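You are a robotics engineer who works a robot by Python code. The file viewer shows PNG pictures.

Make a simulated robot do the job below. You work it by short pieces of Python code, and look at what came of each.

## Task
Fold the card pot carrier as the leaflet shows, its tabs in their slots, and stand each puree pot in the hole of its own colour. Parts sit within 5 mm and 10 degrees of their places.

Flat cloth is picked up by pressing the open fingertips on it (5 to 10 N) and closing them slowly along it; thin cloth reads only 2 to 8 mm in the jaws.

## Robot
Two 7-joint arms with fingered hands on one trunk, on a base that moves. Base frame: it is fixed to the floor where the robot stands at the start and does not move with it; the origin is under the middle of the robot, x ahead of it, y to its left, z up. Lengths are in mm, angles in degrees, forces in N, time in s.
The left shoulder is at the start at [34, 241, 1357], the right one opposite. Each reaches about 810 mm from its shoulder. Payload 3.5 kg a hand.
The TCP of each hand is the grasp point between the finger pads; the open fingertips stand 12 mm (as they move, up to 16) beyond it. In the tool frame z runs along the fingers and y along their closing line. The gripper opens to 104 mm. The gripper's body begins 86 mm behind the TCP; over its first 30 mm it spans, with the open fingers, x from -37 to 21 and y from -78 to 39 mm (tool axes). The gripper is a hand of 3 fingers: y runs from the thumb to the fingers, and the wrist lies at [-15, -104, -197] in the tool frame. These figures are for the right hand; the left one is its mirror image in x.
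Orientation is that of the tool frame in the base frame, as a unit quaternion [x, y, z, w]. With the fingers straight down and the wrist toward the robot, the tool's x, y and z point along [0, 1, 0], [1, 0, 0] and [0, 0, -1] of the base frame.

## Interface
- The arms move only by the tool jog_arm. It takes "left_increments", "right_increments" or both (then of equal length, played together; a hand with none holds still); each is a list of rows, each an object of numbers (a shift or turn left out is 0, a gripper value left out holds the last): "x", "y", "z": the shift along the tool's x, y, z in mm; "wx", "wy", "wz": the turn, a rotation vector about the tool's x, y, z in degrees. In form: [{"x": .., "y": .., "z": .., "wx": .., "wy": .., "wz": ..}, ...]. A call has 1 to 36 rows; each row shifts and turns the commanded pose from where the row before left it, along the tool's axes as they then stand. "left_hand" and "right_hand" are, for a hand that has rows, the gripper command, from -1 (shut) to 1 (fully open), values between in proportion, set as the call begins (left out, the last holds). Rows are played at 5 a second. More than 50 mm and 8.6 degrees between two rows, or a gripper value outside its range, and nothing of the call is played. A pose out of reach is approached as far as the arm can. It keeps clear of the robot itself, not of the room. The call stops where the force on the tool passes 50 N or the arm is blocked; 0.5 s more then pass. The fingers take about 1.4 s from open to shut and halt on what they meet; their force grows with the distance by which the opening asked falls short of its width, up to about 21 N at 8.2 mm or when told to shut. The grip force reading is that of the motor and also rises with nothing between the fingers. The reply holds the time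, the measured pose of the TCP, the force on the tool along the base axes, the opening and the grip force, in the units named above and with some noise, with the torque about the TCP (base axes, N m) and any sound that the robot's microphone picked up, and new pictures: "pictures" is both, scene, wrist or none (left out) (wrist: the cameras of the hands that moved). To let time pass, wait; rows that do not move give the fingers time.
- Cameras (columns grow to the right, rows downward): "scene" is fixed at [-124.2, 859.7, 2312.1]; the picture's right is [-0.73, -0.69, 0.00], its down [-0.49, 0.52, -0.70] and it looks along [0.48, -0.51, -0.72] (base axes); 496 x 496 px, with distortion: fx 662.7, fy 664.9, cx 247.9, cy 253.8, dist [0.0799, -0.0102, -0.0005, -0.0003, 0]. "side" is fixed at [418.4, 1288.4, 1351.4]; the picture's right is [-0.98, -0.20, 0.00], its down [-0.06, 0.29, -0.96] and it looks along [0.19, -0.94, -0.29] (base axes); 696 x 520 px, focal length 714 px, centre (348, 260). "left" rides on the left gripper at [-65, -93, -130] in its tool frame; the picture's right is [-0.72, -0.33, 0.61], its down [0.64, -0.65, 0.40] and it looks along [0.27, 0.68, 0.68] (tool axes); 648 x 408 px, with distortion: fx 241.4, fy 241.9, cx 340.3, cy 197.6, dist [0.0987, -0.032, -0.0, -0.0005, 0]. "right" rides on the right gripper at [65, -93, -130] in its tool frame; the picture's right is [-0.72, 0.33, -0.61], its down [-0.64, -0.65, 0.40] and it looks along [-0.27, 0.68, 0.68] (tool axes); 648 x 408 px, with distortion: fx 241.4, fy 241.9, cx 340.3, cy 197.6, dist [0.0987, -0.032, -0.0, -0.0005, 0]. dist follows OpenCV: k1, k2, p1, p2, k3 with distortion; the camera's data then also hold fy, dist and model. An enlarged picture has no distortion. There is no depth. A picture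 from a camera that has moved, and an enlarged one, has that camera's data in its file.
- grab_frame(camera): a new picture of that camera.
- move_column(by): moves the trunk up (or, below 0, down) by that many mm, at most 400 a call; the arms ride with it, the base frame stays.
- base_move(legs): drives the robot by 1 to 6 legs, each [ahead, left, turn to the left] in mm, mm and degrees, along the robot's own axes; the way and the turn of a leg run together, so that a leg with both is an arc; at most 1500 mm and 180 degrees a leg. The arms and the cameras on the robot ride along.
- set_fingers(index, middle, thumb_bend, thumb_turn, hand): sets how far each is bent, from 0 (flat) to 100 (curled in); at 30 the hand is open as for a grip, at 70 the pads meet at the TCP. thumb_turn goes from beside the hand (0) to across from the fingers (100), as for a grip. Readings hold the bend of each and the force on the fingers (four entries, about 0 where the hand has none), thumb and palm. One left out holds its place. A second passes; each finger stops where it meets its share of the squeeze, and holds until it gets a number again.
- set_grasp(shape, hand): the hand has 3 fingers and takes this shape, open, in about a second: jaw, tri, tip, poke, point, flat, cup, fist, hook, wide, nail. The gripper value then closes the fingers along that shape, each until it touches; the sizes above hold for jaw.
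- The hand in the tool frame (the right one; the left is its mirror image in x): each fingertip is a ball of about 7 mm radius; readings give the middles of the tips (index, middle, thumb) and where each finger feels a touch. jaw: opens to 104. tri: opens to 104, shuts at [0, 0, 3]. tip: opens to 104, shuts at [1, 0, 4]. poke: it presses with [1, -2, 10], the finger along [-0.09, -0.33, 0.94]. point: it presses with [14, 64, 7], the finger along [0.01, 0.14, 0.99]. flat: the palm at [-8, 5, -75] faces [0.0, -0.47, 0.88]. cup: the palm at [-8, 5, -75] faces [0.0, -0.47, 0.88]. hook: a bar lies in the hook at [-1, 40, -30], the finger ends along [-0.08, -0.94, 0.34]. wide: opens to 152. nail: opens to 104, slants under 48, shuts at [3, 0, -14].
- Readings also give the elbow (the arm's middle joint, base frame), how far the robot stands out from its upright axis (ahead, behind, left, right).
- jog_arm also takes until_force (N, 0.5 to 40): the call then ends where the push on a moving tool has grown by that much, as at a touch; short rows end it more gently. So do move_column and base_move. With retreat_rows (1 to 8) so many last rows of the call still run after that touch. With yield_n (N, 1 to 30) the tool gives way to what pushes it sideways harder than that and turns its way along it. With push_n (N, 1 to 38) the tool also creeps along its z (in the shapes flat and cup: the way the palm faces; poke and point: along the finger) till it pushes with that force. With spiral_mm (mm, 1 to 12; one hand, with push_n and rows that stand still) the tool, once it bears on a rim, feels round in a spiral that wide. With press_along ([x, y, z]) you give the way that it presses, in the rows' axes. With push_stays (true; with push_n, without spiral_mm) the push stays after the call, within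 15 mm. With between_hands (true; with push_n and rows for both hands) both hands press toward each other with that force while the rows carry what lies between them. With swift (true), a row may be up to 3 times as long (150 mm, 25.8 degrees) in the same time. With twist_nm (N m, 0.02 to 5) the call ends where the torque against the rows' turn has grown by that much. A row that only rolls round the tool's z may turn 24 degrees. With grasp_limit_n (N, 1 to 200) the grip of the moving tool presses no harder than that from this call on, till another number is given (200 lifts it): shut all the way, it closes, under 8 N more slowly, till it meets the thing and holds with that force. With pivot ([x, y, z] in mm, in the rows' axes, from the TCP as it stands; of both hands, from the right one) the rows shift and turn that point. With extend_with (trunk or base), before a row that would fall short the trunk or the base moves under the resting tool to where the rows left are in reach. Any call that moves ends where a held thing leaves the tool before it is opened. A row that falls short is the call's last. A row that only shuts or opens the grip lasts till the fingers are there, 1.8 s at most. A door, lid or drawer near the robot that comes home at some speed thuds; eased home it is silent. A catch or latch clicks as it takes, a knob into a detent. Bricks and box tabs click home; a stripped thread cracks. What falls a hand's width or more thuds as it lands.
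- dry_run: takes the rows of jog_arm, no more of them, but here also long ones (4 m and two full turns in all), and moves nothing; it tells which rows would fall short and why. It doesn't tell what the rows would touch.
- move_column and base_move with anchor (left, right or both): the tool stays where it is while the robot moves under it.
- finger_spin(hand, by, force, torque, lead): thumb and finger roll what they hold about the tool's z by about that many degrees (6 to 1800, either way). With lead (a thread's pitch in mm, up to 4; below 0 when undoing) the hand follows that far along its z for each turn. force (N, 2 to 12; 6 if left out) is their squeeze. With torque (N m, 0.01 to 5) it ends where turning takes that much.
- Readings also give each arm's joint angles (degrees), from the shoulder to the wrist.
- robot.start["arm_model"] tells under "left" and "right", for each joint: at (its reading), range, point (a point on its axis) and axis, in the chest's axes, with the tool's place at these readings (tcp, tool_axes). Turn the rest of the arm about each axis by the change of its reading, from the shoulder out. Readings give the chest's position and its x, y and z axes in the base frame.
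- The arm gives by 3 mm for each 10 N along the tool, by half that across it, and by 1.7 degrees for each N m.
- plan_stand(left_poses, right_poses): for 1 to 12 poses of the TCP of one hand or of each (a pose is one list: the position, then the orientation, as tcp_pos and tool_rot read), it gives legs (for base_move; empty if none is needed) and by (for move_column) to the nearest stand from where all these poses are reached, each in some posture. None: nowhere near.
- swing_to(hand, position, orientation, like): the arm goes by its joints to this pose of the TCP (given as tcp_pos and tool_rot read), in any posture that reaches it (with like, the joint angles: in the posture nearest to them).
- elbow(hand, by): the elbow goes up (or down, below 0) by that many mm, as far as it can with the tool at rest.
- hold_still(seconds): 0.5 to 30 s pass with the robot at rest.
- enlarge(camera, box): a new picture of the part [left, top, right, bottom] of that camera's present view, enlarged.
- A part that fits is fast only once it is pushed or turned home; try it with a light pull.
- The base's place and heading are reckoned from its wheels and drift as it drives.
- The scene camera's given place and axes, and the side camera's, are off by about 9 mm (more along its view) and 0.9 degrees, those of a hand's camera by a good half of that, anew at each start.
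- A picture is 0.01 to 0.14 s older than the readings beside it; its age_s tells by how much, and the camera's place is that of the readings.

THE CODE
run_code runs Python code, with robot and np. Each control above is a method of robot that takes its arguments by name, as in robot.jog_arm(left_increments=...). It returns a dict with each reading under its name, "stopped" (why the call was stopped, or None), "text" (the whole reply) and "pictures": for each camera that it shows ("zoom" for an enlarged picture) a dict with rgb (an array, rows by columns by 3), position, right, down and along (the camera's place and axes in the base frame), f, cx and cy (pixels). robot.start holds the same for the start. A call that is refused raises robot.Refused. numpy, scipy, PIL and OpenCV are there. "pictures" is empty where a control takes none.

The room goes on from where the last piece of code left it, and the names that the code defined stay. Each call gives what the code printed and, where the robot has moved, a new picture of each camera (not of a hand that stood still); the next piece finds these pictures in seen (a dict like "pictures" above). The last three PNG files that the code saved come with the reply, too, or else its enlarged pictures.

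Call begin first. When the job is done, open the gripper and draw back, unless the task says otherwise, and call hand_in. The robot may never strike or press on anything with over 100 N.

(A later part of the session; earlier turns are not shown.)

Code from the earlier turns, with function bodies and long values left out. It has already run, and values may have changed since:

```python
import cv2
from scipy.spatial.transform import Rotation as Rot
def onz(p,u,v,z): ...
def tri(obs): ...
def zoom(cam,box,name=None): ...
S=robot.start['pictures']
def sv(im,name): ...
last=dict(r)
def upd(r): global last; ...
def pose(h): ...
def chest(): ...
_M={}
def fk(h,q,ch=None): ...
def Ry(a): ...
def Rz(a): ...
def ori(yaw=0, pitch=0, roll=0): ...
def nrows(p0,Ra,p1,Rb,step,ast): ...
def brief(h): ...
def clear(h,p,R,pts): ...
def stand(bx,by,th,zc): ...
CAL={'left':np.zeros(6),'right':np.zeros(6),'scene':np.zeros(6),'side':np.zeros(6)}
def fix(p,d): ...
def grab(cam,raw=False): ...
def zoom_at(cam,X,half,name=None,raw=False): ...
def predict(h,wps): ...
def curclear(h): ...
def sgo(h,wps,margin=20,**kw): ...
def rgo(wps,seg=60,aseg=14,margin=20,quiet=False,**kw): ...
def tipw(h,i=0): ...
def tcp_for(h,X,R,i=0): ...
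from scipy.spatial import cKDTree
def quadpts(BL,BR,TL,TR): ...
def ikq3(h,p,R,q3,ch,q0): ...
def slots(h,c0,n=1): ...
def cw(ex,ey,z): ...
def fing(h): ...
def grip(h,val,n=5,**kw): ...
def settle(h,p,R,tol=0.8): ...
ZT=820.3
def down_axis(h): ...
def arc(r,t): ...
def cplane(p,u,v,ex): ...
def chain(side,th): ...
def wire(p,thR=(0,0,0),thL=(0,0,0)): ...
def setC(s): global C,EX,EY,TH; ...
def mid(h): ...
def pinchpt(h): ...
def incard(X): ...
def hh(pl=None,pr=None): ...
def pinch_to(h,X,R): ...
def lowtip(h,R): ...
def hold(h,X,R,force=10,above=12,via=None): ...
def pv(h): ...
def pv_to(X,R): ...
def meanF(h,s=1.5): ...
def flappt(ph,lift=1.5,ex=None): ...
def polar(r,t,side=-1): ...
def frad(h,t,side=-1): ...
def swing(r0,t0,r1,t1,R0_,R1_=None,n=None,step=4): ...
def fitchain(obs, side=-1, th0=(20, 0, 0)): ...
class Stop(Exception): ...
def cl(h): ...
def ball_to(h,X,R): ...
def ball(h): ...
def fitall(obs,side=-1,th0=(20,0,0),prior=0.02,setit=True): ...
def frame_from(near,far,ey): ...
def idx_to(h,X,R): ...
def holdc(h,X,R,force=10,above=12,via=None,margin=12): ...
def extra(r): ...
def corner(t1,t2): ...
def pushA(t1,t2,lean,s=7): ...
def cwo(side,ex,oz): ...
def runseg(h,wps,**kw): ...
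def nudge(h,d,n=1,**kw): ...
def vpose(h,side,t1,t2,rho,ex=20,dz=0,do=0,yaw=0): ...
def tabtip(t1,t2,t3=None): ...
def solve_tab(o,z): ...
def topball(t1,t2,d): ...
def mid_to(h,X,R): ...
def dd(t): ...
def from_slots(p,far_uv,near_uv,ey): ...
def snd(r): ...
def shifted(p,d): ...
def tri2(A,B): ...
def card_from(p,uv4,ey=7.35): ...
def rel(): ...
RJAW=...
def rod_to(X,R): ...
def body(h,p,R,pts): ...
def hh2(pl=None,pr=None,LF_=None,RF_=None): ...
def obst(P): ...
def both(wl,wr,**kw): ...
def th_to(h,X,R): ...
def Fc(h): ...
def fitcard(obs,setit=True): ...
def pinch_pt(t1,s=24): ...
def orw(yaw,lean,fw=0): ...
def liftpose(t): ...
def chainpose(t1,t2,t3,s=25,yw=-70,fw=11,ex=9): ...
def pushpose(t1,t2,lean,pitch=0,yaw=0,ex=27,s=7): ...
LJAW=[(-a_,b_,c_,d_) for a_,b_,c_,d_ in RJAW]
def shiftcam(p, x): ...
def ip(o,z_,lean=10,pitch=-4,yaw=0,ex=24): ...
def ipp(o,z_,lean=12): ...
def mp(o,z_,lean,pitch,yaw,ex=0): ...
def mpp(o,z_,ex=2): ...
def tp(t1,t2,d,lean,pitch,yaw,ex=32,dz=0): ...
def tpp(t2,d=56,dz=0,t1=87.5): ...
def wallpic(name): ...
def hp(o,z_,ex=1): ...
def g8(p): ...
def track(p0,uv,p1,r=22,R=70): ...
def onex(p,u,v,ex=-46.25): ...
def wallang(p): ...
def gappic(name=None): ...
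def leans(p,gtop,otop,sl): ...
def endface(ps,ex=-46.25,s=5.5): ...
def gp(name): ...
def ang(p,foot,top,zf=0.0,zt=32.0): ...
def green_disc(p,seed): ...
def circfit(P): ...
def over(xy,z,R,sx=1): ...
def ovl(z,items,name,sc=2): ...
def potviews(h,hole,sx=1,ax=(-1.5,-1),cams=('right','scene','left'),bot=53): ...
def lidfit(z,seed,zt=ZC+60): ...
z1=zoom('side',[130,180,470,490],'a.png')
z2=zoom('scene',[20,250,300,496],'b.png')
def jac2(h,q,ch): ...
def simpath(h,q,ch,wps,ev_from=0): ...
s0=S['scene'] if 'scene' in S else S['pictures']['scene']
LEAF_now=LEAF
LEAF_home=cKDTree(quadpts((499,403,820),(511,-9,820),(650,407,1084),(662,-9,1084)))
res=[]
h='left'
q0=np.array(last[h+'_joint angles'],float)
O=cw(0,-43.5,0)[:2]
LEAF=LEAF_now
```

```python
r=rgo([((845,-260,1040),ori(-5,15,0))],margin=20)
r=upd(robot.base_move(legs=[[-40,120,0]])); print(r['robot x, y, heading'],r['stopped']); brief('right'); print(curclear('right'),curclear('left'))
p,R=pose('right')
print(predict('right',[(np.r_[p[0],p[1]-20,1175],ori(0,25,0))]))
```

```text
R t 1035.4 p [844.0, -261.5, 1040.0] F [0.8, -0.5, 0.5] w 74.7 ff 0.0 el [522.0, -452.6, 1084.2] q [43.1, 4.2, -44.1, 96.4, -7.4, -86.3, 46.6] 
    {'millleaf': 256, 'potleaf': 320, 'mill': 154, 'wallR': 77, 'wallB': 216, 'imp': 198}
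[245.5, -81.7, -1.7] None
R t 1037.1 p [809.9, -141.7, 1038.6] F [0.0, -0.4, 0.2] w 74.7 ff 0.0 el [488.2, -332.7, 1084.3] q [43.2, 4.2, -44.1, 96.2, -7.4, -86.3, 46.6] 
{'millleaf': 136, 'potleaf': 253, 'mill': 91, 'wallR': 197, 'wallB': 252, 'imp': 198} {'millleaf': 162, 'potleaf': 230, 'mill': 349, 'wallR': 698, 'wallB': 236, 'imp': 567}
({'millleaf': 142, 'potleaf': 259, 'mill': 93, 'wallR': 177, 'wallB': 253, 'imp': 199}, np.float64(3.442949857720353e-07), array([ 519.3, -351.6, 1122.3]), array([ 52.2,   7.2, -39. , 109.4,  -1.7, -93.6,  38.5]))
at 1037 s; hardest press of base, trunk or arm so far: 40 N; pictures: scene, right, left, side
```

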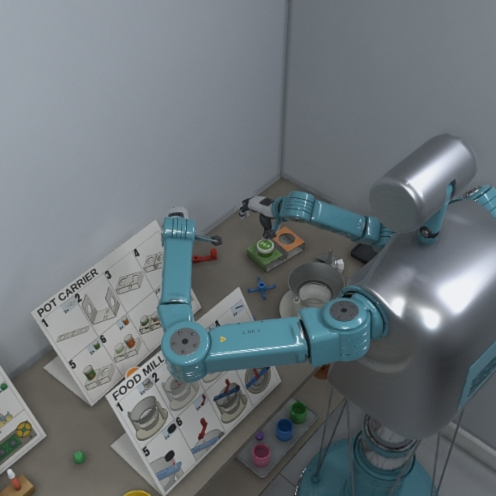

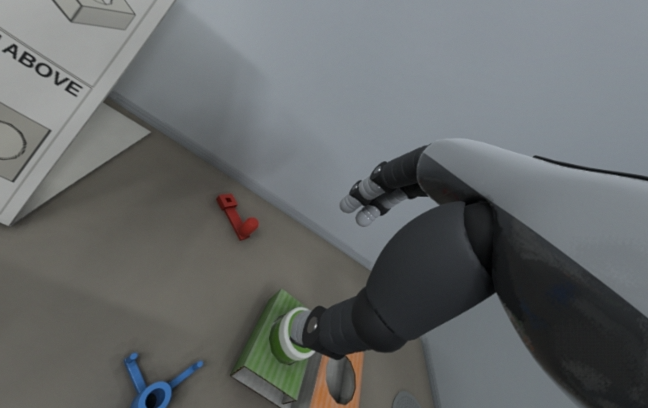

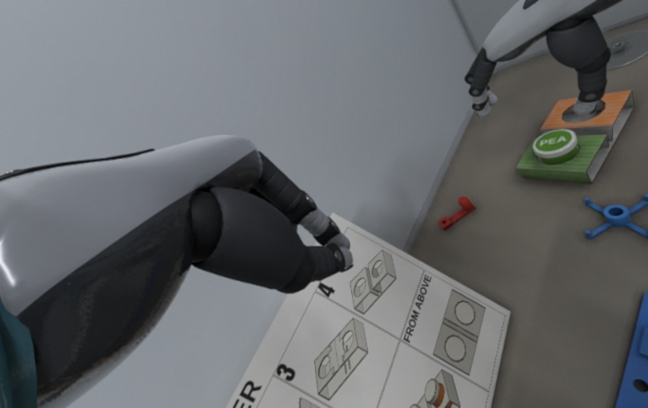

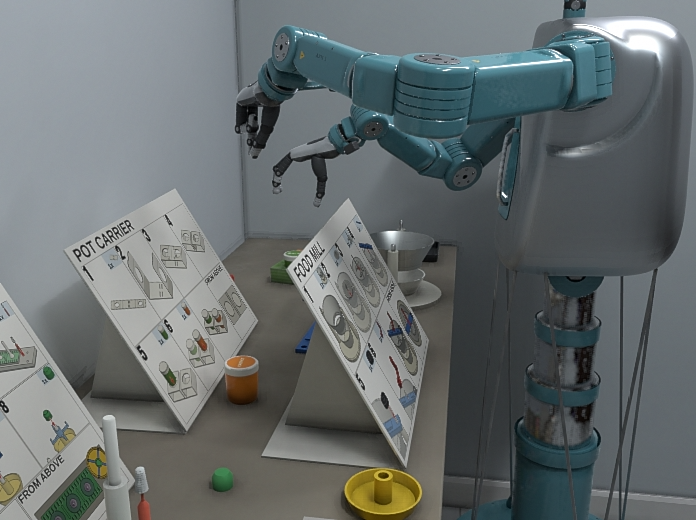

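```python
r=sgo('right',[(np.array([820,-220,1200.]),ori(0,30,0))],margin=30)
print(hh2(None,None,LJAW,RJAW))
q0=np.array(last['left_joint angles'],float); qr=np.array(last['right_joint angles'],float)
for bx in (0,60,120):
    for by in (200,280,360):
        ch=stand(bx,by,0,1305); p0,R0_,_,_=fk('left',q0,ch)
        R=ori(-10,45,0)
        w_,err,el,q=simpath('left',q0,ch,[((p0[0],560,1170),ori(-20,30,0)),((600,560,1100),R),((600,560,965),R),((600,520,965),R)])
        pr,Rr,pts,_=fk('right',qr,ch)
        print(bx,by,w_,round(err,1),el.round(),q.round(),'R',pr.round(),min(clear('right',pr,Rr,pts).values()))
```

```text
R t 1039.1 p [819.5, -219.6, 1201.0] F [0.2, 0.0, -0.9] w 74.7 ff 0.1 el [515.5, -409.9, 1136.8] q [54.1, 19.1, -37.5, 114.6, 5.6, -88.7, 40.5] 
   elbow forecast [ 511.1 -396.8 1124.1] min clear wallR 116
(244, (5, 5))
0 200 {'millleaf': 45, 'potleaf': 339, 'mill': 544, 'wallR': 992, 'wallB': 495, 'imp': 783} 0.5 [ 123.  628. 1081.] [ 18.  41. -25.  86. -27.  -6.  71.] R [ 577.   81. 1201.] 196
0 280 {'millleaf': 45, 'potleaf': 339, 'mill': 544, 'wallR': 999, 'wallB': 496, 'imp': 783} 0.1 [ 152.  703. 1089.] [ 26.  41. -44.  91. -43. -23.  91.] R [ 577.  161. 1201.] 196
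0 360 {'millleaf': 45, 'potleaf': 339, 'mill': 544, 'wallR': 999, 'wallB': 496, 'imp': 783} 0.1 [ 193.  757. 1095.] [ 37.  36. -62.  91. -42. -37.  95.] R [ 577.  241. 1201.] 196
60 200 {'millleaf': 45, 'potleaf': 339, 'mill': 544, 'wallR': 990, 'wallB': 435, 'imp': 783} 2.7 [ 153.  680. 1126.] [ 13.  56. -38.  99. -61. -21. 116.] R [ 637.   81. 1201.] 169
60 280 {'millleaf': 45, 'potleaf': 339, 'mill': 544, 'wallR': 999, 'wallB': 439, 'imp': 783} 0.3 [ 191.  744. 1121.] [ 26.  52. -57. 104. -49. -35. 105.] R [ 637.  161. 1201.] 169
60 360 {'millleaf': 45, 'potleaf': 339, 'mill': 544, 'wallR': 999, 'wallB': 439, 'imp': 783} 0.1 [ 231.  788. 1105.] [ 35.  43. -69. 104. -45. -47.  98.] R [ 637.  241. 1201.] 169
120 200 {'millleaf': 45, 'potleaf': 339, 'mill': 544, 'wallR': 988, 'wallB': 375, 'imp': 783} 1.2 [ 223.  718. 1199.] [ 31.  71. -74. 110. -65. -42. 132.] R [ 697.   81. 1201.] 136
120 280 {'millleaf': 45, 'potleaf': 339, 'mill': 544, 'wallR': 999, 'wallB': 379, 'imp': 783} 0.1 [ 235.  770. 1149.] [ 26.  61. -67. 115. -54. -46. 111.] R [ 697.  161. 1201.] 154
120 360 {'millleaf': 45, 'potleaf': 339, 'mill': 544, 'wallR': 999, 'wallB': 379, 'imp': 783} 0.1 [ 269.  809. 1113.] [ 31.  49. -74. 115. -49. -56. 100.] R [ 697.  241. 1201.] 157
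at 1039 s; hardest press of base, trunk or arm so far: 40 N; pictures: scene, right, side
```

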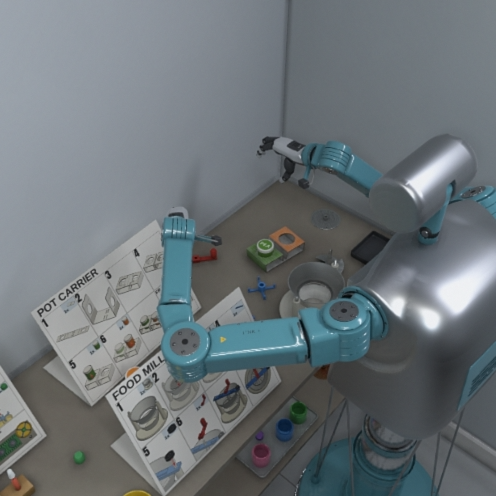

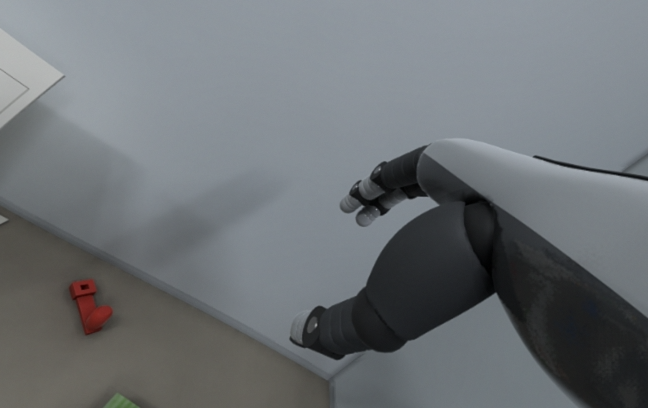

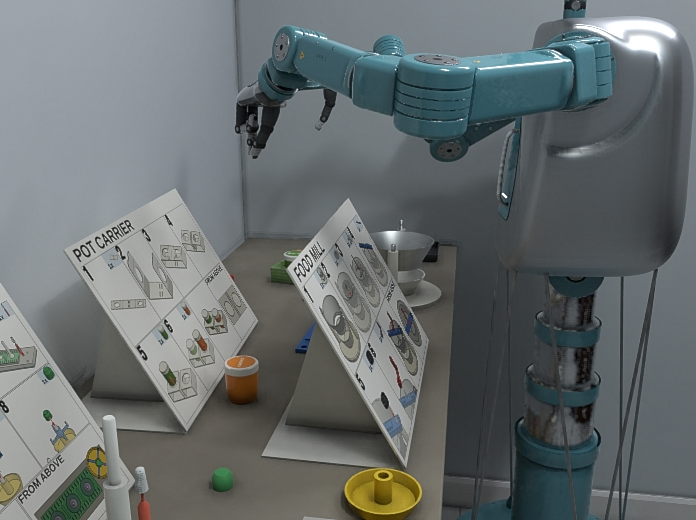

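```python
def drive_to(x,y,th=0):
    X,Y,T=last['robot x, y, heading']; d=Rz(-T)[:2,:2]@np.array([x-X,y-Y])
    r=upd(robot.base_move(legs=[[float(d[0]),float(d[1]),0.0]]))
    if abs(th-r['robot x, y, heading'][2])>2.5 and not r['stopped']:
        r=upd(robot.base_move(legs=[[0,0,float(th-r['robot x, y, heading'][2])]]))
    print(r['robot x, y, heading'],r['stopped']); return r
r=drive_to(10,-75,-1.7)
r=drive_to(10,250,-1.7)
brief('left'); brief('right'); print(curclear('left'),curclear('right'))
```

```text
[8.1, -73.4, -1.9] None
[6.3, 250.4, -1.6] None
L t 1043.9 p [578.6, 455.6, 1170.5] F [-0.1, 0.2, -0.8] w 0.0 ff 7.8 el [247.7, 728.6, 1287.5] q [85.0, 57.9, -72.9, 102.2, 76.9, -49.6, 13.1] 
R t 1043.9 p [585.7, 116.4, 1200.8] F [0.0, -0.6, -0.4] w 74.7 ff 0.1 el [282.3, -78.7, 1137.4] q [54.1, 19.1, -37.5, 114.5, 5.5, -88.6, 40.6] 
{'millleaf': 162, 'potleaf': 429, 'mill': 590, 'wallR': 1041, 'wallB': 472, 'imp': 838} {'millleaf': 190, 'potleaf': 459, 'mill': 220, 'wallR': 458, 'wallB': 496, 'imp': 433}
at 1044 s; hardest press of base, trunk or arm so far: 40 N; pictures: scene, right, left, side
```

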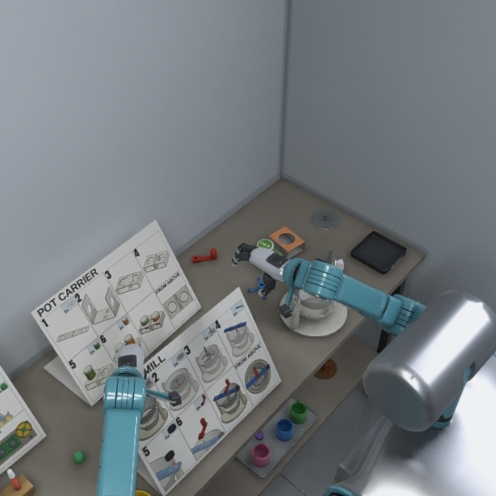

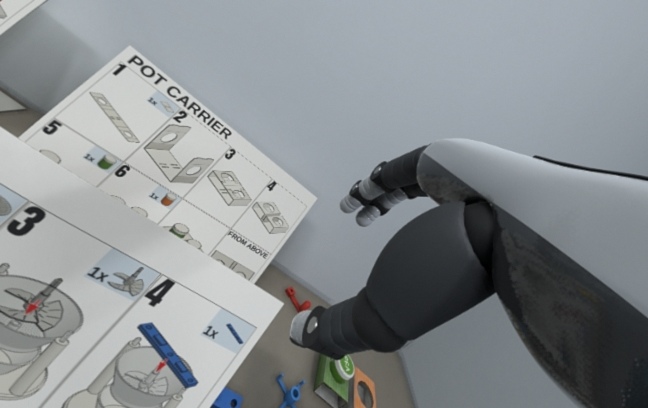

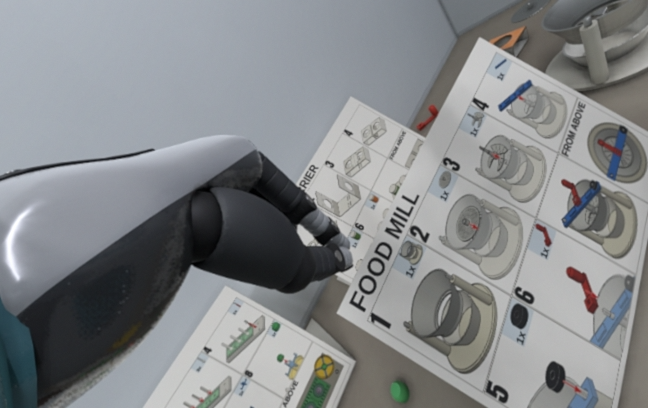

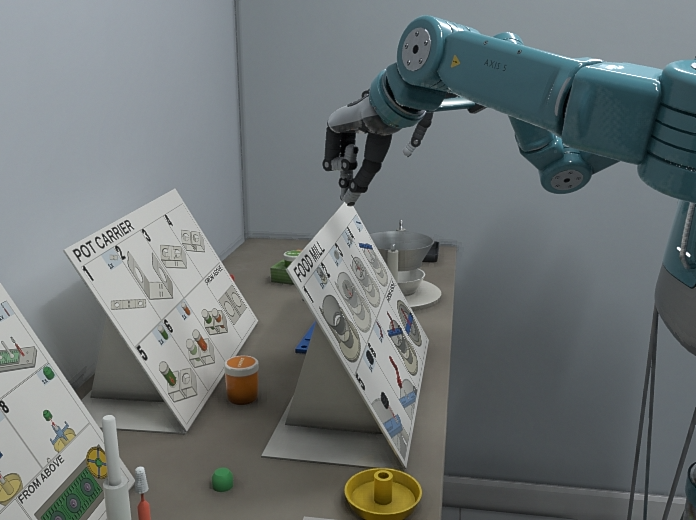

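```python
gl=fix(seen['left'],CAL['left']); gr=fix(seen['right'],CAL['right'])
print('TL',onz(gl,337,312,1084),'TR',onz(gl,478,38,1084),onz(gr,283,302,1084),tri([(gl,478,38),(gr,283,302)]))
r=upd(robot.set_grasp(shape='poke',hand='left')); fing('left')
RPU=ori(-10,45,0)
r=sgo('left',[((570,570,1160),ori(-20,30,0)),((570,575,1060),RPU)],margin=25)
fing('left')
```

```text
TL [ 640.7  502.3 1084. ] TR [ 653.2   85.9 1084. ] [ 654.3   84.9 1084. ] (array([ 654.1,   84.9, 1083.8]), [0.4, 0.4])
   tips [[-2.0, 3.9, 4.4], [8.9, -2.9, -44.1], [-11.7, 0.9, -40.2]] ff [0.1, 0.1, 0.0, 0.0, 0.1, 0.0] bend [70.0, 91.0, 100.0, 93.0] w 0.0
L t 1048.0 p [568.4, 576.1, 1059.3] F [-0.9, 0.4, -0.1] w 0.0 ff 0.1 el [131.3, 768.2, 1200.7] q [26.4, 70.5, -46.4, 111.0, -33.0, -27.1, 103.2] 
   elbow forecast [ 132.2  767.7 1199.4] min clear millleaf 137
   tips [[-2.1, 1.0, 2.8], [8.8, -4.4, -46.2], [-6.3, -2.5, -40.9]] ff [0.0, 0.0, 0.1, 0.0, 0.0, 0.0] bend [71.0, 93.0, 100.0, 100.0] w 0.0
at 1048 s; hardest press of base, trunk or arm so far: 40 N; pictures: scene, left, side
```

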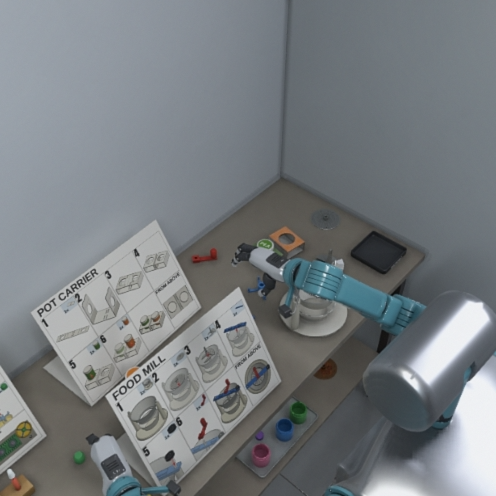

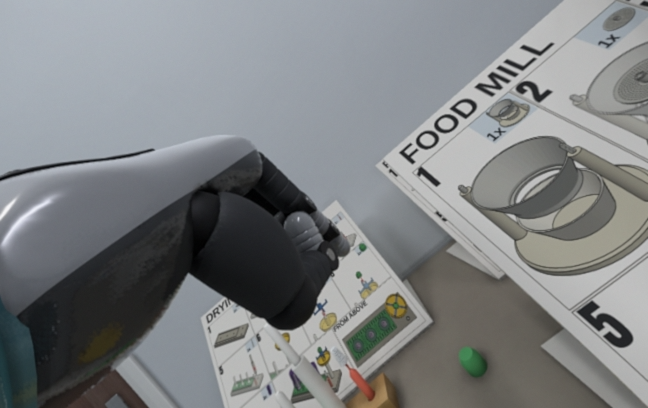

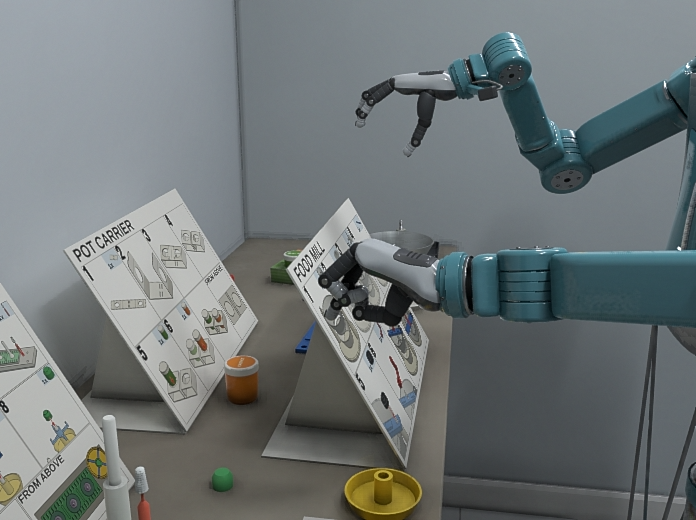

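```python
LEAF=cKDTree(quadpts((490.7,497.6,820),(504,80,820),(640.7,502.3,1084),(654,85,1084)))
P1=tcp_for('left',np.array([583,535,961.]),RPU); print(P1)
P1=P1[0] if isinstance(P1,tuple) else P1
r=sgo('left',[(P1+[0,25,0],RPU),(P1,RPU)],margin=20,step=15)
print(tipw('left'))
r=nudge('left',[0,-36,0],12,until_force=2.0); brief('left'); fing('left'); print(tipw('left'))
z=zoom_at('left',tipw('left'),70,'a.png'); z=zoom_at('side',tipw('left')+[-15,10,0],90,'b.png')
```

```text
[580.7 537.5 962.3]
L t 1050.2 p [581.6, 537.4, 962.6] F [0.2, 0.6, 0.6] w 0.0 ff 0.1 el [141.9, 719.3, 1115.3] q [19.9, 52.2, -43.9, 96.2, -54.7, -23.7, 109.3] 
   elbow forecast [ 140.7  716.3 1118.1] min clear millleaf 64
[583.9 534.9 961.3]
L t 1053.1 p [580.8, 501.1, 964.2] F [0.8, 1.0, 0.4] w 0.0 ff 0.1 el [152.1, 702.4, 1105.6] q [22.4, 48.9, -47.4, 98.2, -49.2, -28.2, 101.7] 
   tips [[-2.1, 1.0, 2.8], [8.8, -4.4, -46.2], [-6.3, -2.5, -40.9]] ff [1.0, 0.1, 0.1, 0.1, 0.0, 0.1] bend [71.0, 93.0, 100.0, 100.0] w 0.0
[583.1 498.6 962.9]
at 1053 s; hardest press of base, trunk or arm so far: 40 N; pictures: scene, left, side, a.png, b.png
```

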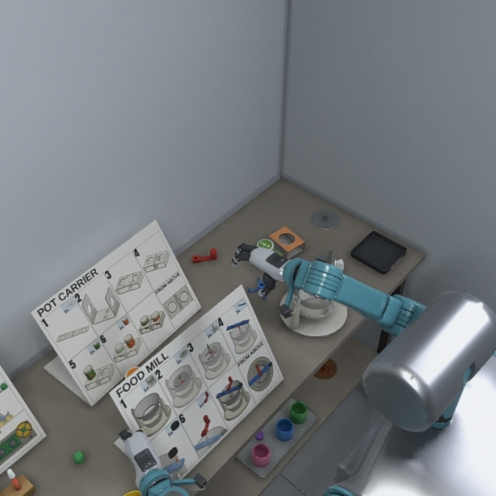

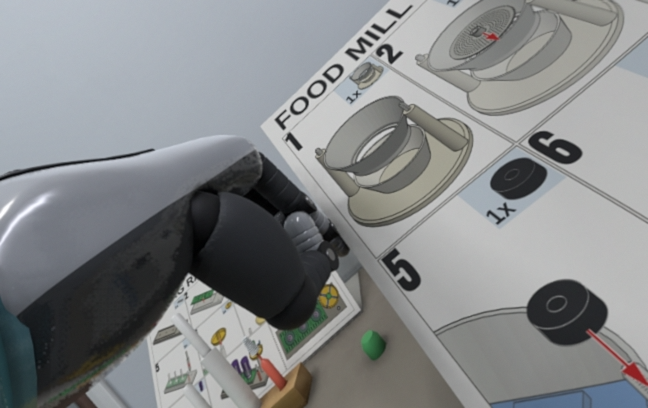

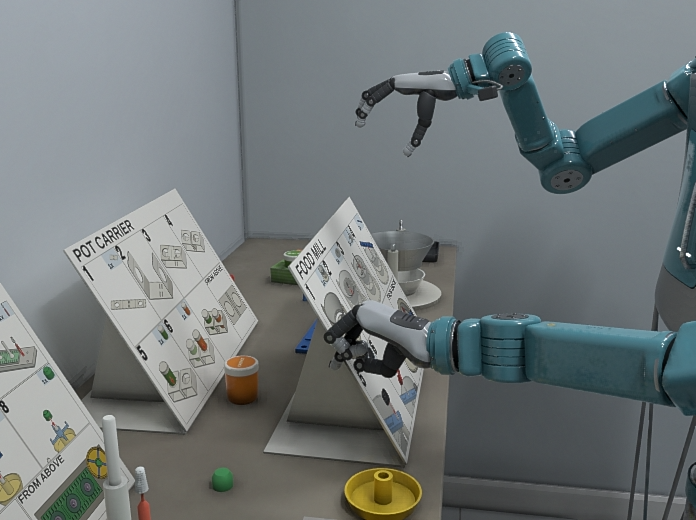

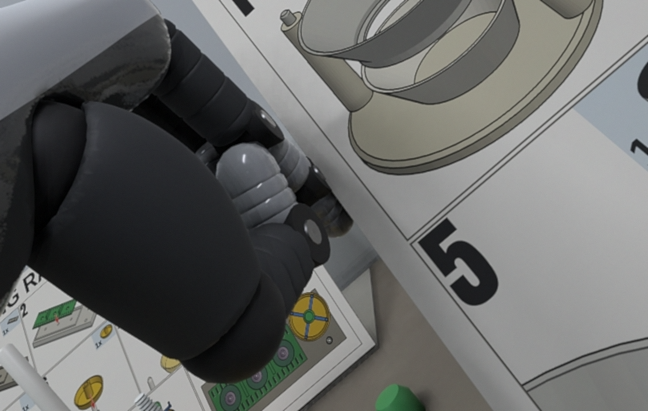

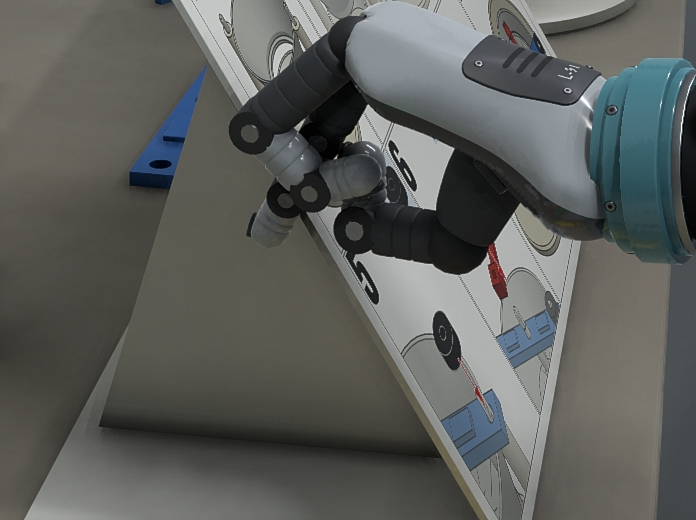

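```python
def cmp_start(cam='scene',box=(100,230,340,496),name='a.png',sc=3):
    g=np.asarray(grab(cam)['rgb']).astype(np.uint8); s_=np.asarray((S[cam] if cam in S else S['pictures'][cam])['rgb']).astype(np.uint8)
    l,t,r_,b=box
    A=cv2.resize(s_[t:b,l:r_],None,fx=sc,fy=sc,interpolation=cv2.INTER_CUBIC); B=cv2.resize(g[t:b,l:r_],None,fx=sc,fy=sc,interpolation=cv2.INTER_CUBIC)
    sv(cv2.addWeighted(A,.5,B,.5,0),name)
r=nudge('left',[-3,-35,0],10,until_force=4.0); brief('left'); print(tipw('left'))
cmp_start()
```

```text
L t 1055.5 p [576.3, 466.1, 962.6] F [0.2, 0.6, 0.2] w 0.0 ff 0.1 el [162.3, 689.4, 1099.3] q [24.3, 45.9, -51.2, 99.9, -46.8, -33.1, 97.4] 
[578.6 463.6 961.3]
at 1055 s; hardest press of base, trunk or arm so far: 40 N; pictures: scene, left, side, a.png
```

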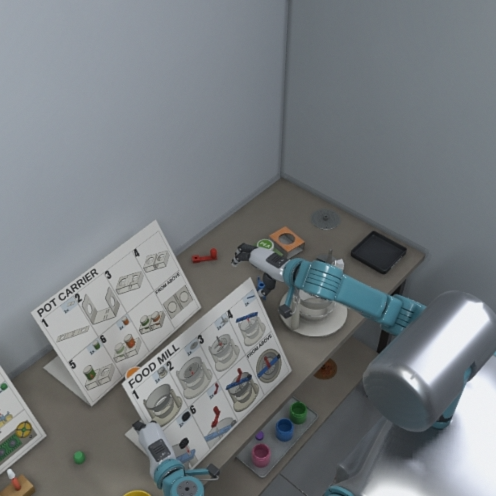

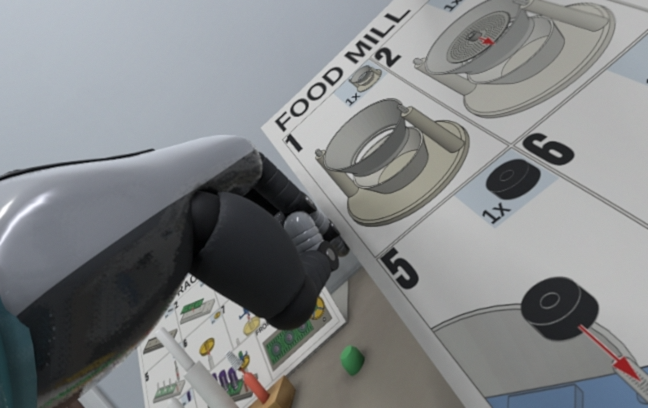

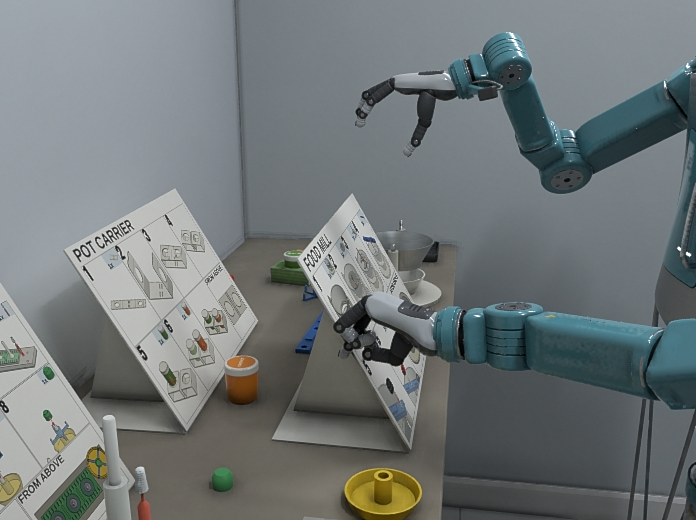

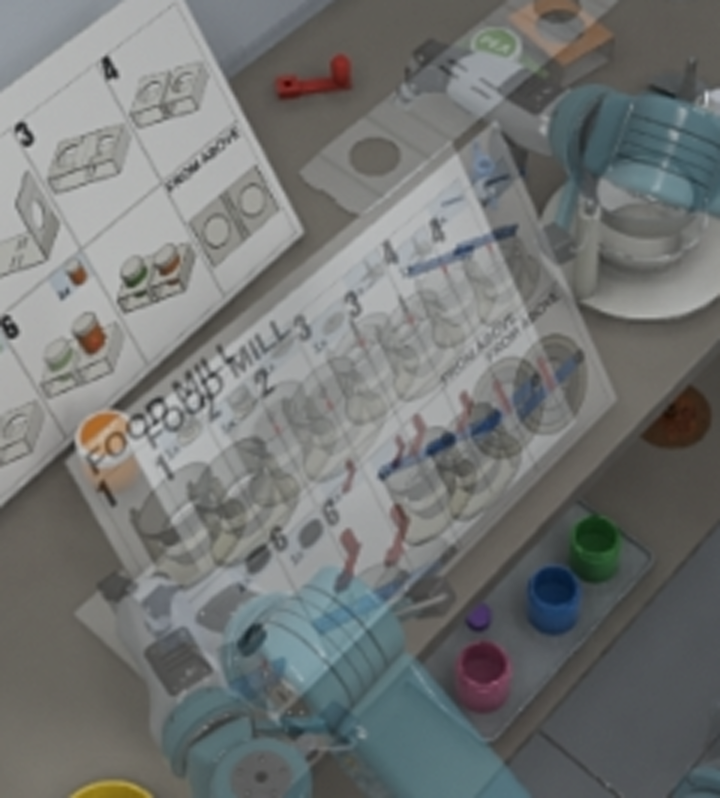

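```python
def off(TLp,TRp):
    a=onz(s0,*TLp,1084)-onz(s0,142,374,1084); b=onz(s0,*TRp,1084)-onz(s0,265,270,1084)
    print('TL off',a[:2].round(),'TR off',b[:2].round())
off((122,384),(250.5,277.5))
r=nudge('left',[-3,-22,0],8,until_force=4.0); brief('left'); print(tipw('left'))
cmp_start()
```

```text
TL off [12. 46.] TR off [ 9. 44.]
L t 1057.5 p [575.3, 442.1, 963.7] F [0.6, 0.9, -0.4] w 0.0 ff 0.0 el [164.6, 677.2, 1089.9] q [24.9, 43.1, -52.4, 100.6, -45.5, -35.6, 94.0] 
[577.6 439.6 962.4]
at 1058 s; hardest press of base, trunk or arm so far: 40 N; pictures: scene, left, side, a.png
```

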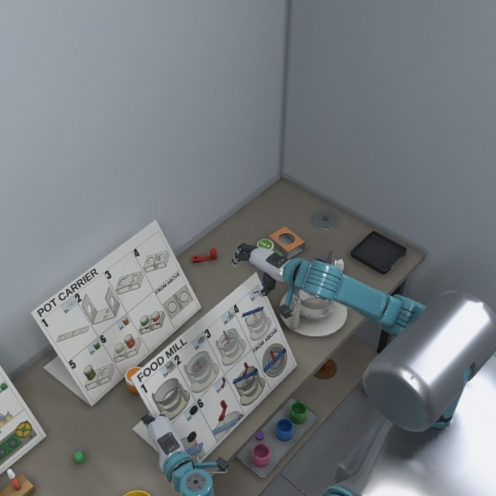

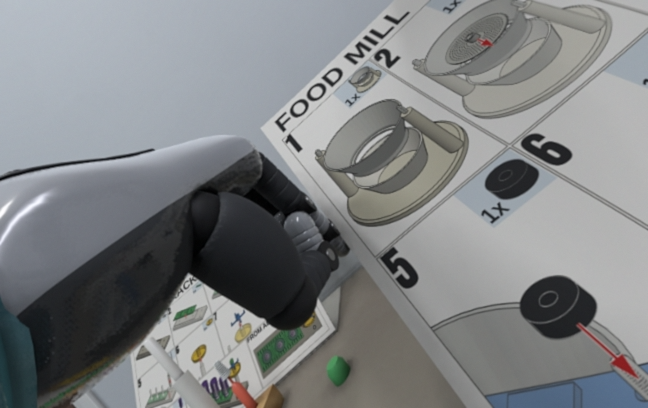

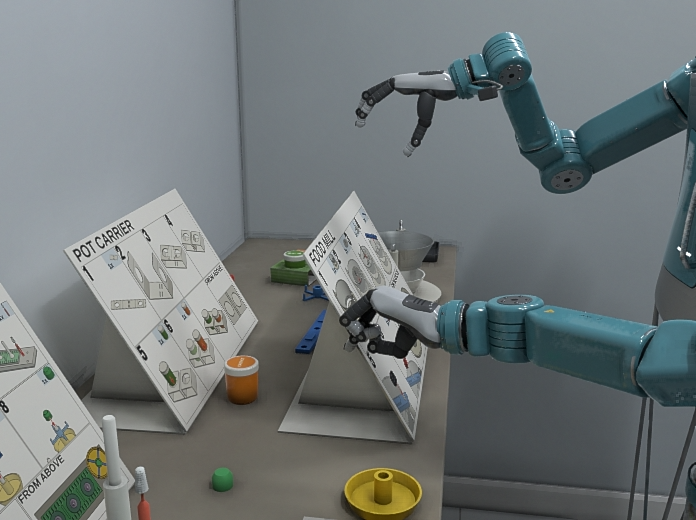

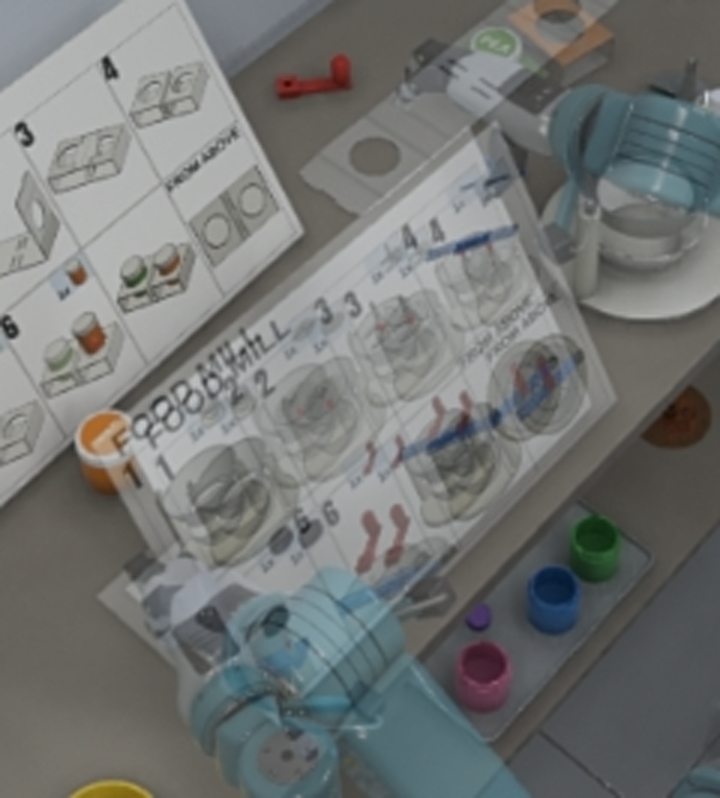

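```python
off((130.5,378),(257.5,271))
r=nudge('left',[-3,-21,0],8,until_force=4.0); brief('left'); print(tipw('left'))
r=nudge('left',[0,40,0],4)
p,R=pose('left')
r=sgo('left',[(p+[-10,50,60],R),((600,560,1130),ori(-30,30,0))],margin=15)
cmp_start()
```

```text
TL off [10. 24.] TR off [11. 16.]
L t 1059.4 p [572.3, 423.1, 962.6] F [-0.4, 1.2, -0.2] w 0.0 ff 0.1 el [168.9, 666.7, 1080.8] q [25.2, 40.5, -53.2, 101.0, -44.9, -37.8, 91.3] 
[574.6 420.6 961.3]
Traceback (most recent call last):
  File "code234", line 5, in <module>
    r=sgo('left',[(p+[-10,50,60],R),((600,560,1130),ori(-30,30,0))],margin=15)
  File "code18", line 26, in sgo
    if min(w.values())<margin or err>6: raise Unsafe(f'{h} forecast {w} err {err:.1f} elbow {el} q {q}')
                                        ^^^^^^^^^^^^^^^^^^^^^^^^^^^^^^^^^^^^^^^^^^^^^^^^^^^^^^^^^^^^^^^^
Unsafe: left forecast {'millleaf': 61, 'potleaf': 365, 'mill': 506, 'wallR': 999, 'wallB': 464, 'imp': 748} err 60.5 elbow [ 205.3  743.1 1383.9] q [ 130.9   60.9 -147.    97.4   65.7    8.1   37.4]
at 1061 s; hardest press of base, trunk or arm so far: 40 N; pictures: scene, left, side
```

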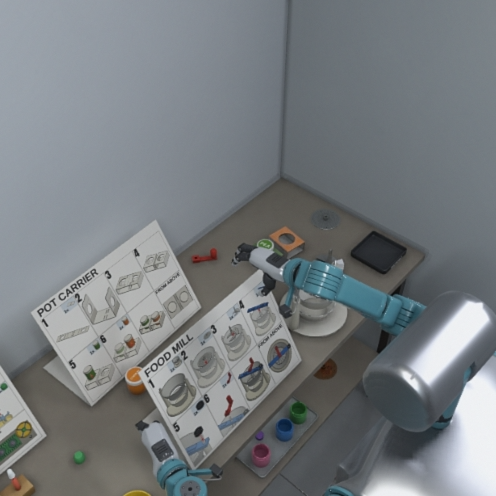

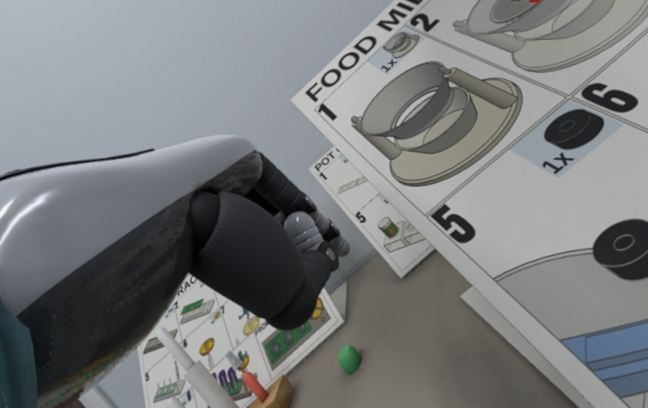

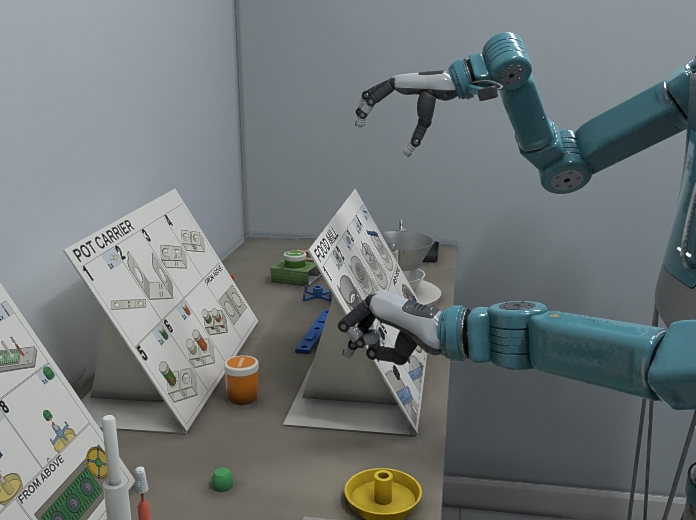

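```python
off((137,373),(264,266))
gl=fix(seen['left'],CAL['left'])
print(onz(gl,291,98,1084), onz(gl,461,296,ZT+3), onz(gl,402,279,ZT))
LEAF=cKDTree(quadpts((488,410,820),(506,-6,820),(638,416,1084),(656,0,1084)))
p,R=pose('left')
for wp in ([((570,575,1060),RPU),((570,570,1160),ori(-20,30,0))],
           [((570,540,1040),ori(0,40,0)),((570,520,1160),ori(0,15,0))],
           [((570,520,1000),ori(0,25,0)),((570,520,1160),ori(-10,5,0)),((590,480,1170),ori(-40,0,0))],
           [((570,520,1000),ori(-10,20,0)),((570,520,1160),ori(-30,0,0))]):
    print(predict('left',wp))
```

```text
TL off [10.  6.] TR off [11. -8.]
[ 636.7  416.4 1084. ] [673.7 420.  823.3] [805.9 471.2 820.3]
({'millleaf': 88, 'potleaf': 363, 'mill': 508, 'wallR': 999, 'wallB': 505, 'imp': 750}, np.float64(0.00021983119514142985), array([ 150. ,  779.3, 1284.9]), array([ 76.7,  78.6, -75.6, 111. ,  56.1, -25.8,  32.9]))
({'millleaf': 86, 'potleaf': 363, 'mill': 503, 'wallR': 999, 'wallB': 490, 'imp': 745}, np.float64(1.284525632038379e-05), array([ 234.6,  727.1, 1235. ]), array([ 66.2,  56.9, -51.6, 114. ,  42.1, -75.6,  50.6]))
({'millleaf': 84, 'potleaf': 361, 'mill': 501, 'wallR': 999, 'wallB': 440, 'imp': 744}, np.float64(5.204829950649631e-05), array([ 289.5,  681.8, 1266.3]), array([ 80.3,  45.1, -56.2,  83.2,  80.4, -75.8,  -5.4]))
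({'millleaf': 83, 'potleaf': 360, 'mill': 505, 'wallR': 999, 'wallB': 462, 'imp': 747}, np.float64(3.0431228017290237e-05), array([ 252.2,  722.8, 1292.1]), array([ 87.3,  56.5, -71. ,  92.2,  82.8, -67.1,   6.7]))
at 1061 s; hardest press of base, trunk or arm so far: 40 N; pictures: none, as the robot has not moved
```

```python
r=sgo('left',[((570,520,1000),ori(0,25,0)),((570,520,1160),ori(-10,5,0)),((620,480,1170),ori(-55,0,0))],margin=20)
r=upd(robot.set_grasp(shape='jaw',hand='left'))
r=grip('left',0.5,4,grasp_limit_n=12)
cmp_start()
print(hh2(None,None,LJAW,RJAW))
```

```text
L t 1065.6 p [621.2, 479.2, 1169.4] F [-0.6, 0.4, -0.2] w 0.0 ff 0.1 el [320.6, 644.1, 1274.3] q [83.0, 36.3, -54.4, 63.0, 87.6, -79.8, -31.6] 
   elbow forecast [ 317.   644.3 1276.9] min clear millleaf 159
L t 1068.2 p [621.3, 479.0, 1169.4] F [0.3, 0.4, -0.3] w 79.0 ff 0.2 el [319.9, 645.8, 1275.0] q [83.0, 36.3, -54.4, 63.0, 87.7, -79.9, -31.6] 
   tips [[-6.6, 46.4, 3.6], [11.5, 46.1, 3.7], [0.0, -46.7, 2.7]] ff [0.0, 0.0, 0.0, 0.0, 0.0, 0.0] bend [40.0, 40.0, 39.0, 99.0] w 79.0
(293, (11, 7))
at 1068 s; hardest press of base, trunk or arm so far: 40 N; pictures: scene, left, side, a.png
```

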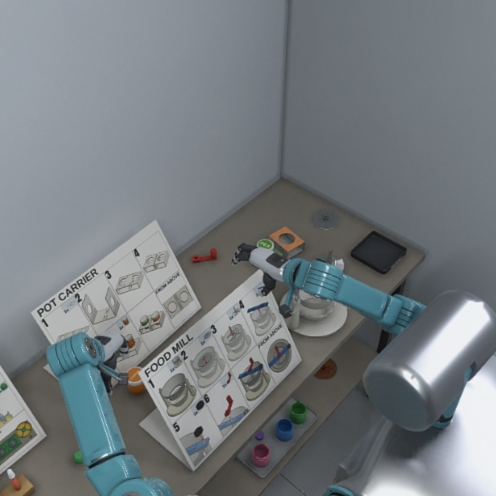

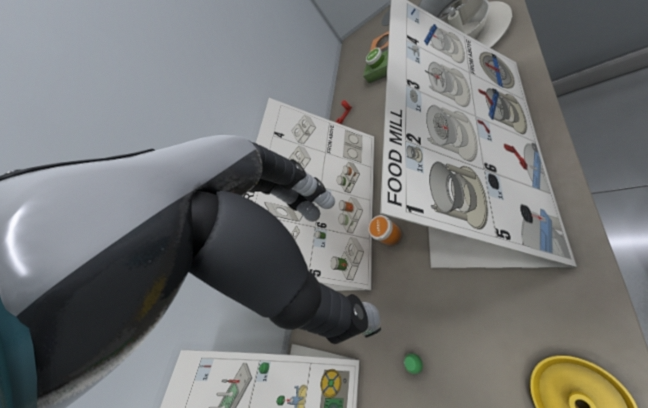

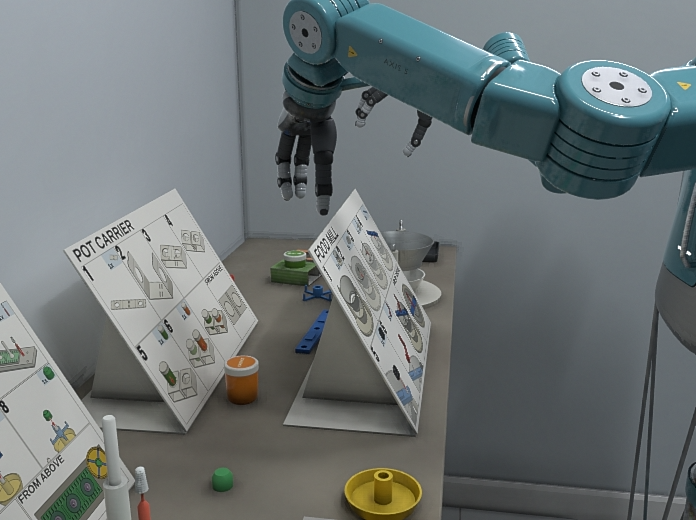

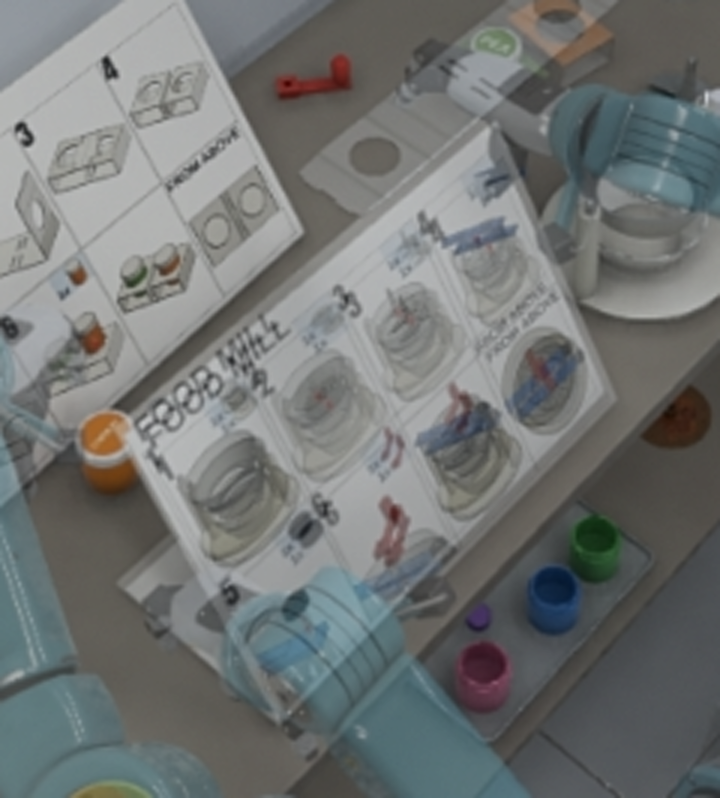

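```python
gl=fix(seen['left'],CAL['left'])
print('pot',onz(gl,380,227,881))
print('mill TL',onz(gl,381,211,1084),'BL',onz(gl,577,266,ZT),'plate',onz(gl,430,267,ZT))
print('potleaf BL',onz(gl,372,290,ZT),'BR',onz(gl,374,135,ZT),'TR',onz(gl,269,97,1084))
print('table edge',onz(gl,648,365,ZT),onz(gl,520,0,ZT))
PC=onz(gl,380,227,881)[:2]
z=zoom_at('left',np.r_[PC,870],60,'a.png')
z=zoom('scene',[170,330,400,496],'b.png')
q0=np.array(last['left_joint angles'],float); qr=np.array(last['right_joint angles'],float); zc=last['chest position'][2]; print(zc)
for bx in (180,210,240):
    for by in (250,320):
        ch=stand(bx,by,-1.6,zc); p0,R0_,_,_=fk('left',q0,ch); pr,Rr,pts,_=fk('right',qr,ch)
        for yw in (70,80,90):
            R=ori(-yw,0,0)
            w_,err,el,q=simpath('left',q0,ch,[(np.r_[PC,1150],R),(np.r_[PC,873],R)],ev_from=1)
            print(bx,by,yw,w_['millleaf'],w_['potleaf'],round(err,1),el.round(),q.round(),'R',pr.round(),min(clear('right',pr,Rr,pts).values()))
```

```text
pot [759.2 356.3 881. ]
mill TL [ 637.1  417.3 1084. ] BL [485.7 411.  820.3] plate [681.3 420.5 820.3]
potleaf BL [803.6 471.6 820.3] BR [842.5  43.5 820.3] TR [ 990.5   62.2 1084. ]
table edge [447.5 517.2 820.3] [ 481.3 -198.2  820.3]
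1306.4
180 250 70 2 105 0.0 [ 481.  539. 1149.] [ 59.  16. -59.  41.  87. -55. -62.] R [ 753.  115. 1200.] 123
180 250 80 19 103 0.3 [ 496.  501. 1168.] [ 64.   8. -57.  23.  92. -62. -82.] R [ 753.  115. 1200.] 123
180 250 90 13 122 42.3 [ 508.  442. 1204.] [ 61.  12. -60.  33.  92. -68. -84.] R [ 753.  115. 1200.] 123
180 320 70 2 105 0.1 [ 489.  558. 1155.] [ 61.   6. -62.  34.  84. -52. -58.] R [ 753.  185. 1200.] 140
180 320 80 19 107 4.1 [ 500.  496. 1192.] [ 64.   0. -59.  20.  90. -58. -77.] R [ 753.  185. 1200.] 140
180 320 90 9 127 268.2 [ 486.  413. 1250.] [  84.  -23.  -49.    2.  102.  -69. -123.] R [ 753.  185. 1200.] 140
210 250 70 2 105 0.0 [ 492.  577. 1136.] [ 55.  23. -62.  57.  83. -53. -51.] R [ 783.  115. 1200.] 115
210 250 80 19 103 0.0 [ 503.  557. 1142.] [ 57.  19. -60.  48.  89. -60. -67.] R [ 783.  115. 1200.] 115
210 250 90 35 102 0.1 [ 516.  529. 1154.] [ 60.  14. -59.  36.  92. -67. -83.] R [ 783.  115. 1200.] 115
210 320 70 2 105 0.0 [ 505.  601. 1138.] [ 57.  14. -65.  53.  79. -50. -45.] R [ 783.  185. 1200.] 114
210 320 80 19 103 0.0 [ 513.  579. 1145.] [ 59.  10. -63.  43.  86. -57. -63.] R [ 783.  185. 1200.] 114
210 320 90 38 102 0.2 [ 523.  544. 1162.] [ 63.   3. -61.  27.  91. -64. -81.] R [ 783.  185. 1200.] 114
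240 250 70 2 105 0.0 [ 506.  604. 1131.] [ 52.  28. -64.  69.  80. -51. -44.] R [ 813.  115. 1200.] 107
240 250 80 19 103 0.0 [ 514.  589. 1132.] [ 53.  25. -62.  63.  86. -58. -59.] R [ 813.  115. 1200.] 107
240 250 90 38 101 0.0 [ 526.  570. 1138.] [ 56.  22. -61.  54.  90. -65. -73.] R [ 813.  115. 1200.] 107
240 320 70 2 105 0.0 [ 523.  629. 1130.] [ 55.  20. -68.  66.  75. -49. -36.] R [ 813.  185. 1200.] 88
240 320 80 19 103 0.0 [ 529.  614. 1132.] [ 56.  17. -65.  59.  82. -55. -53.] R [ 813.  185. 1200.] 88
240 320 90 38 101 0.0 [ 537.  593. 1139.] [ 57.  13. -64.  50.  87. -61. -68.] R [ 813.  185. 1200.] 88
at 1068 s; hardest press of base, trunk or arm so far: 40 N; pictures: a.png, b.png
```

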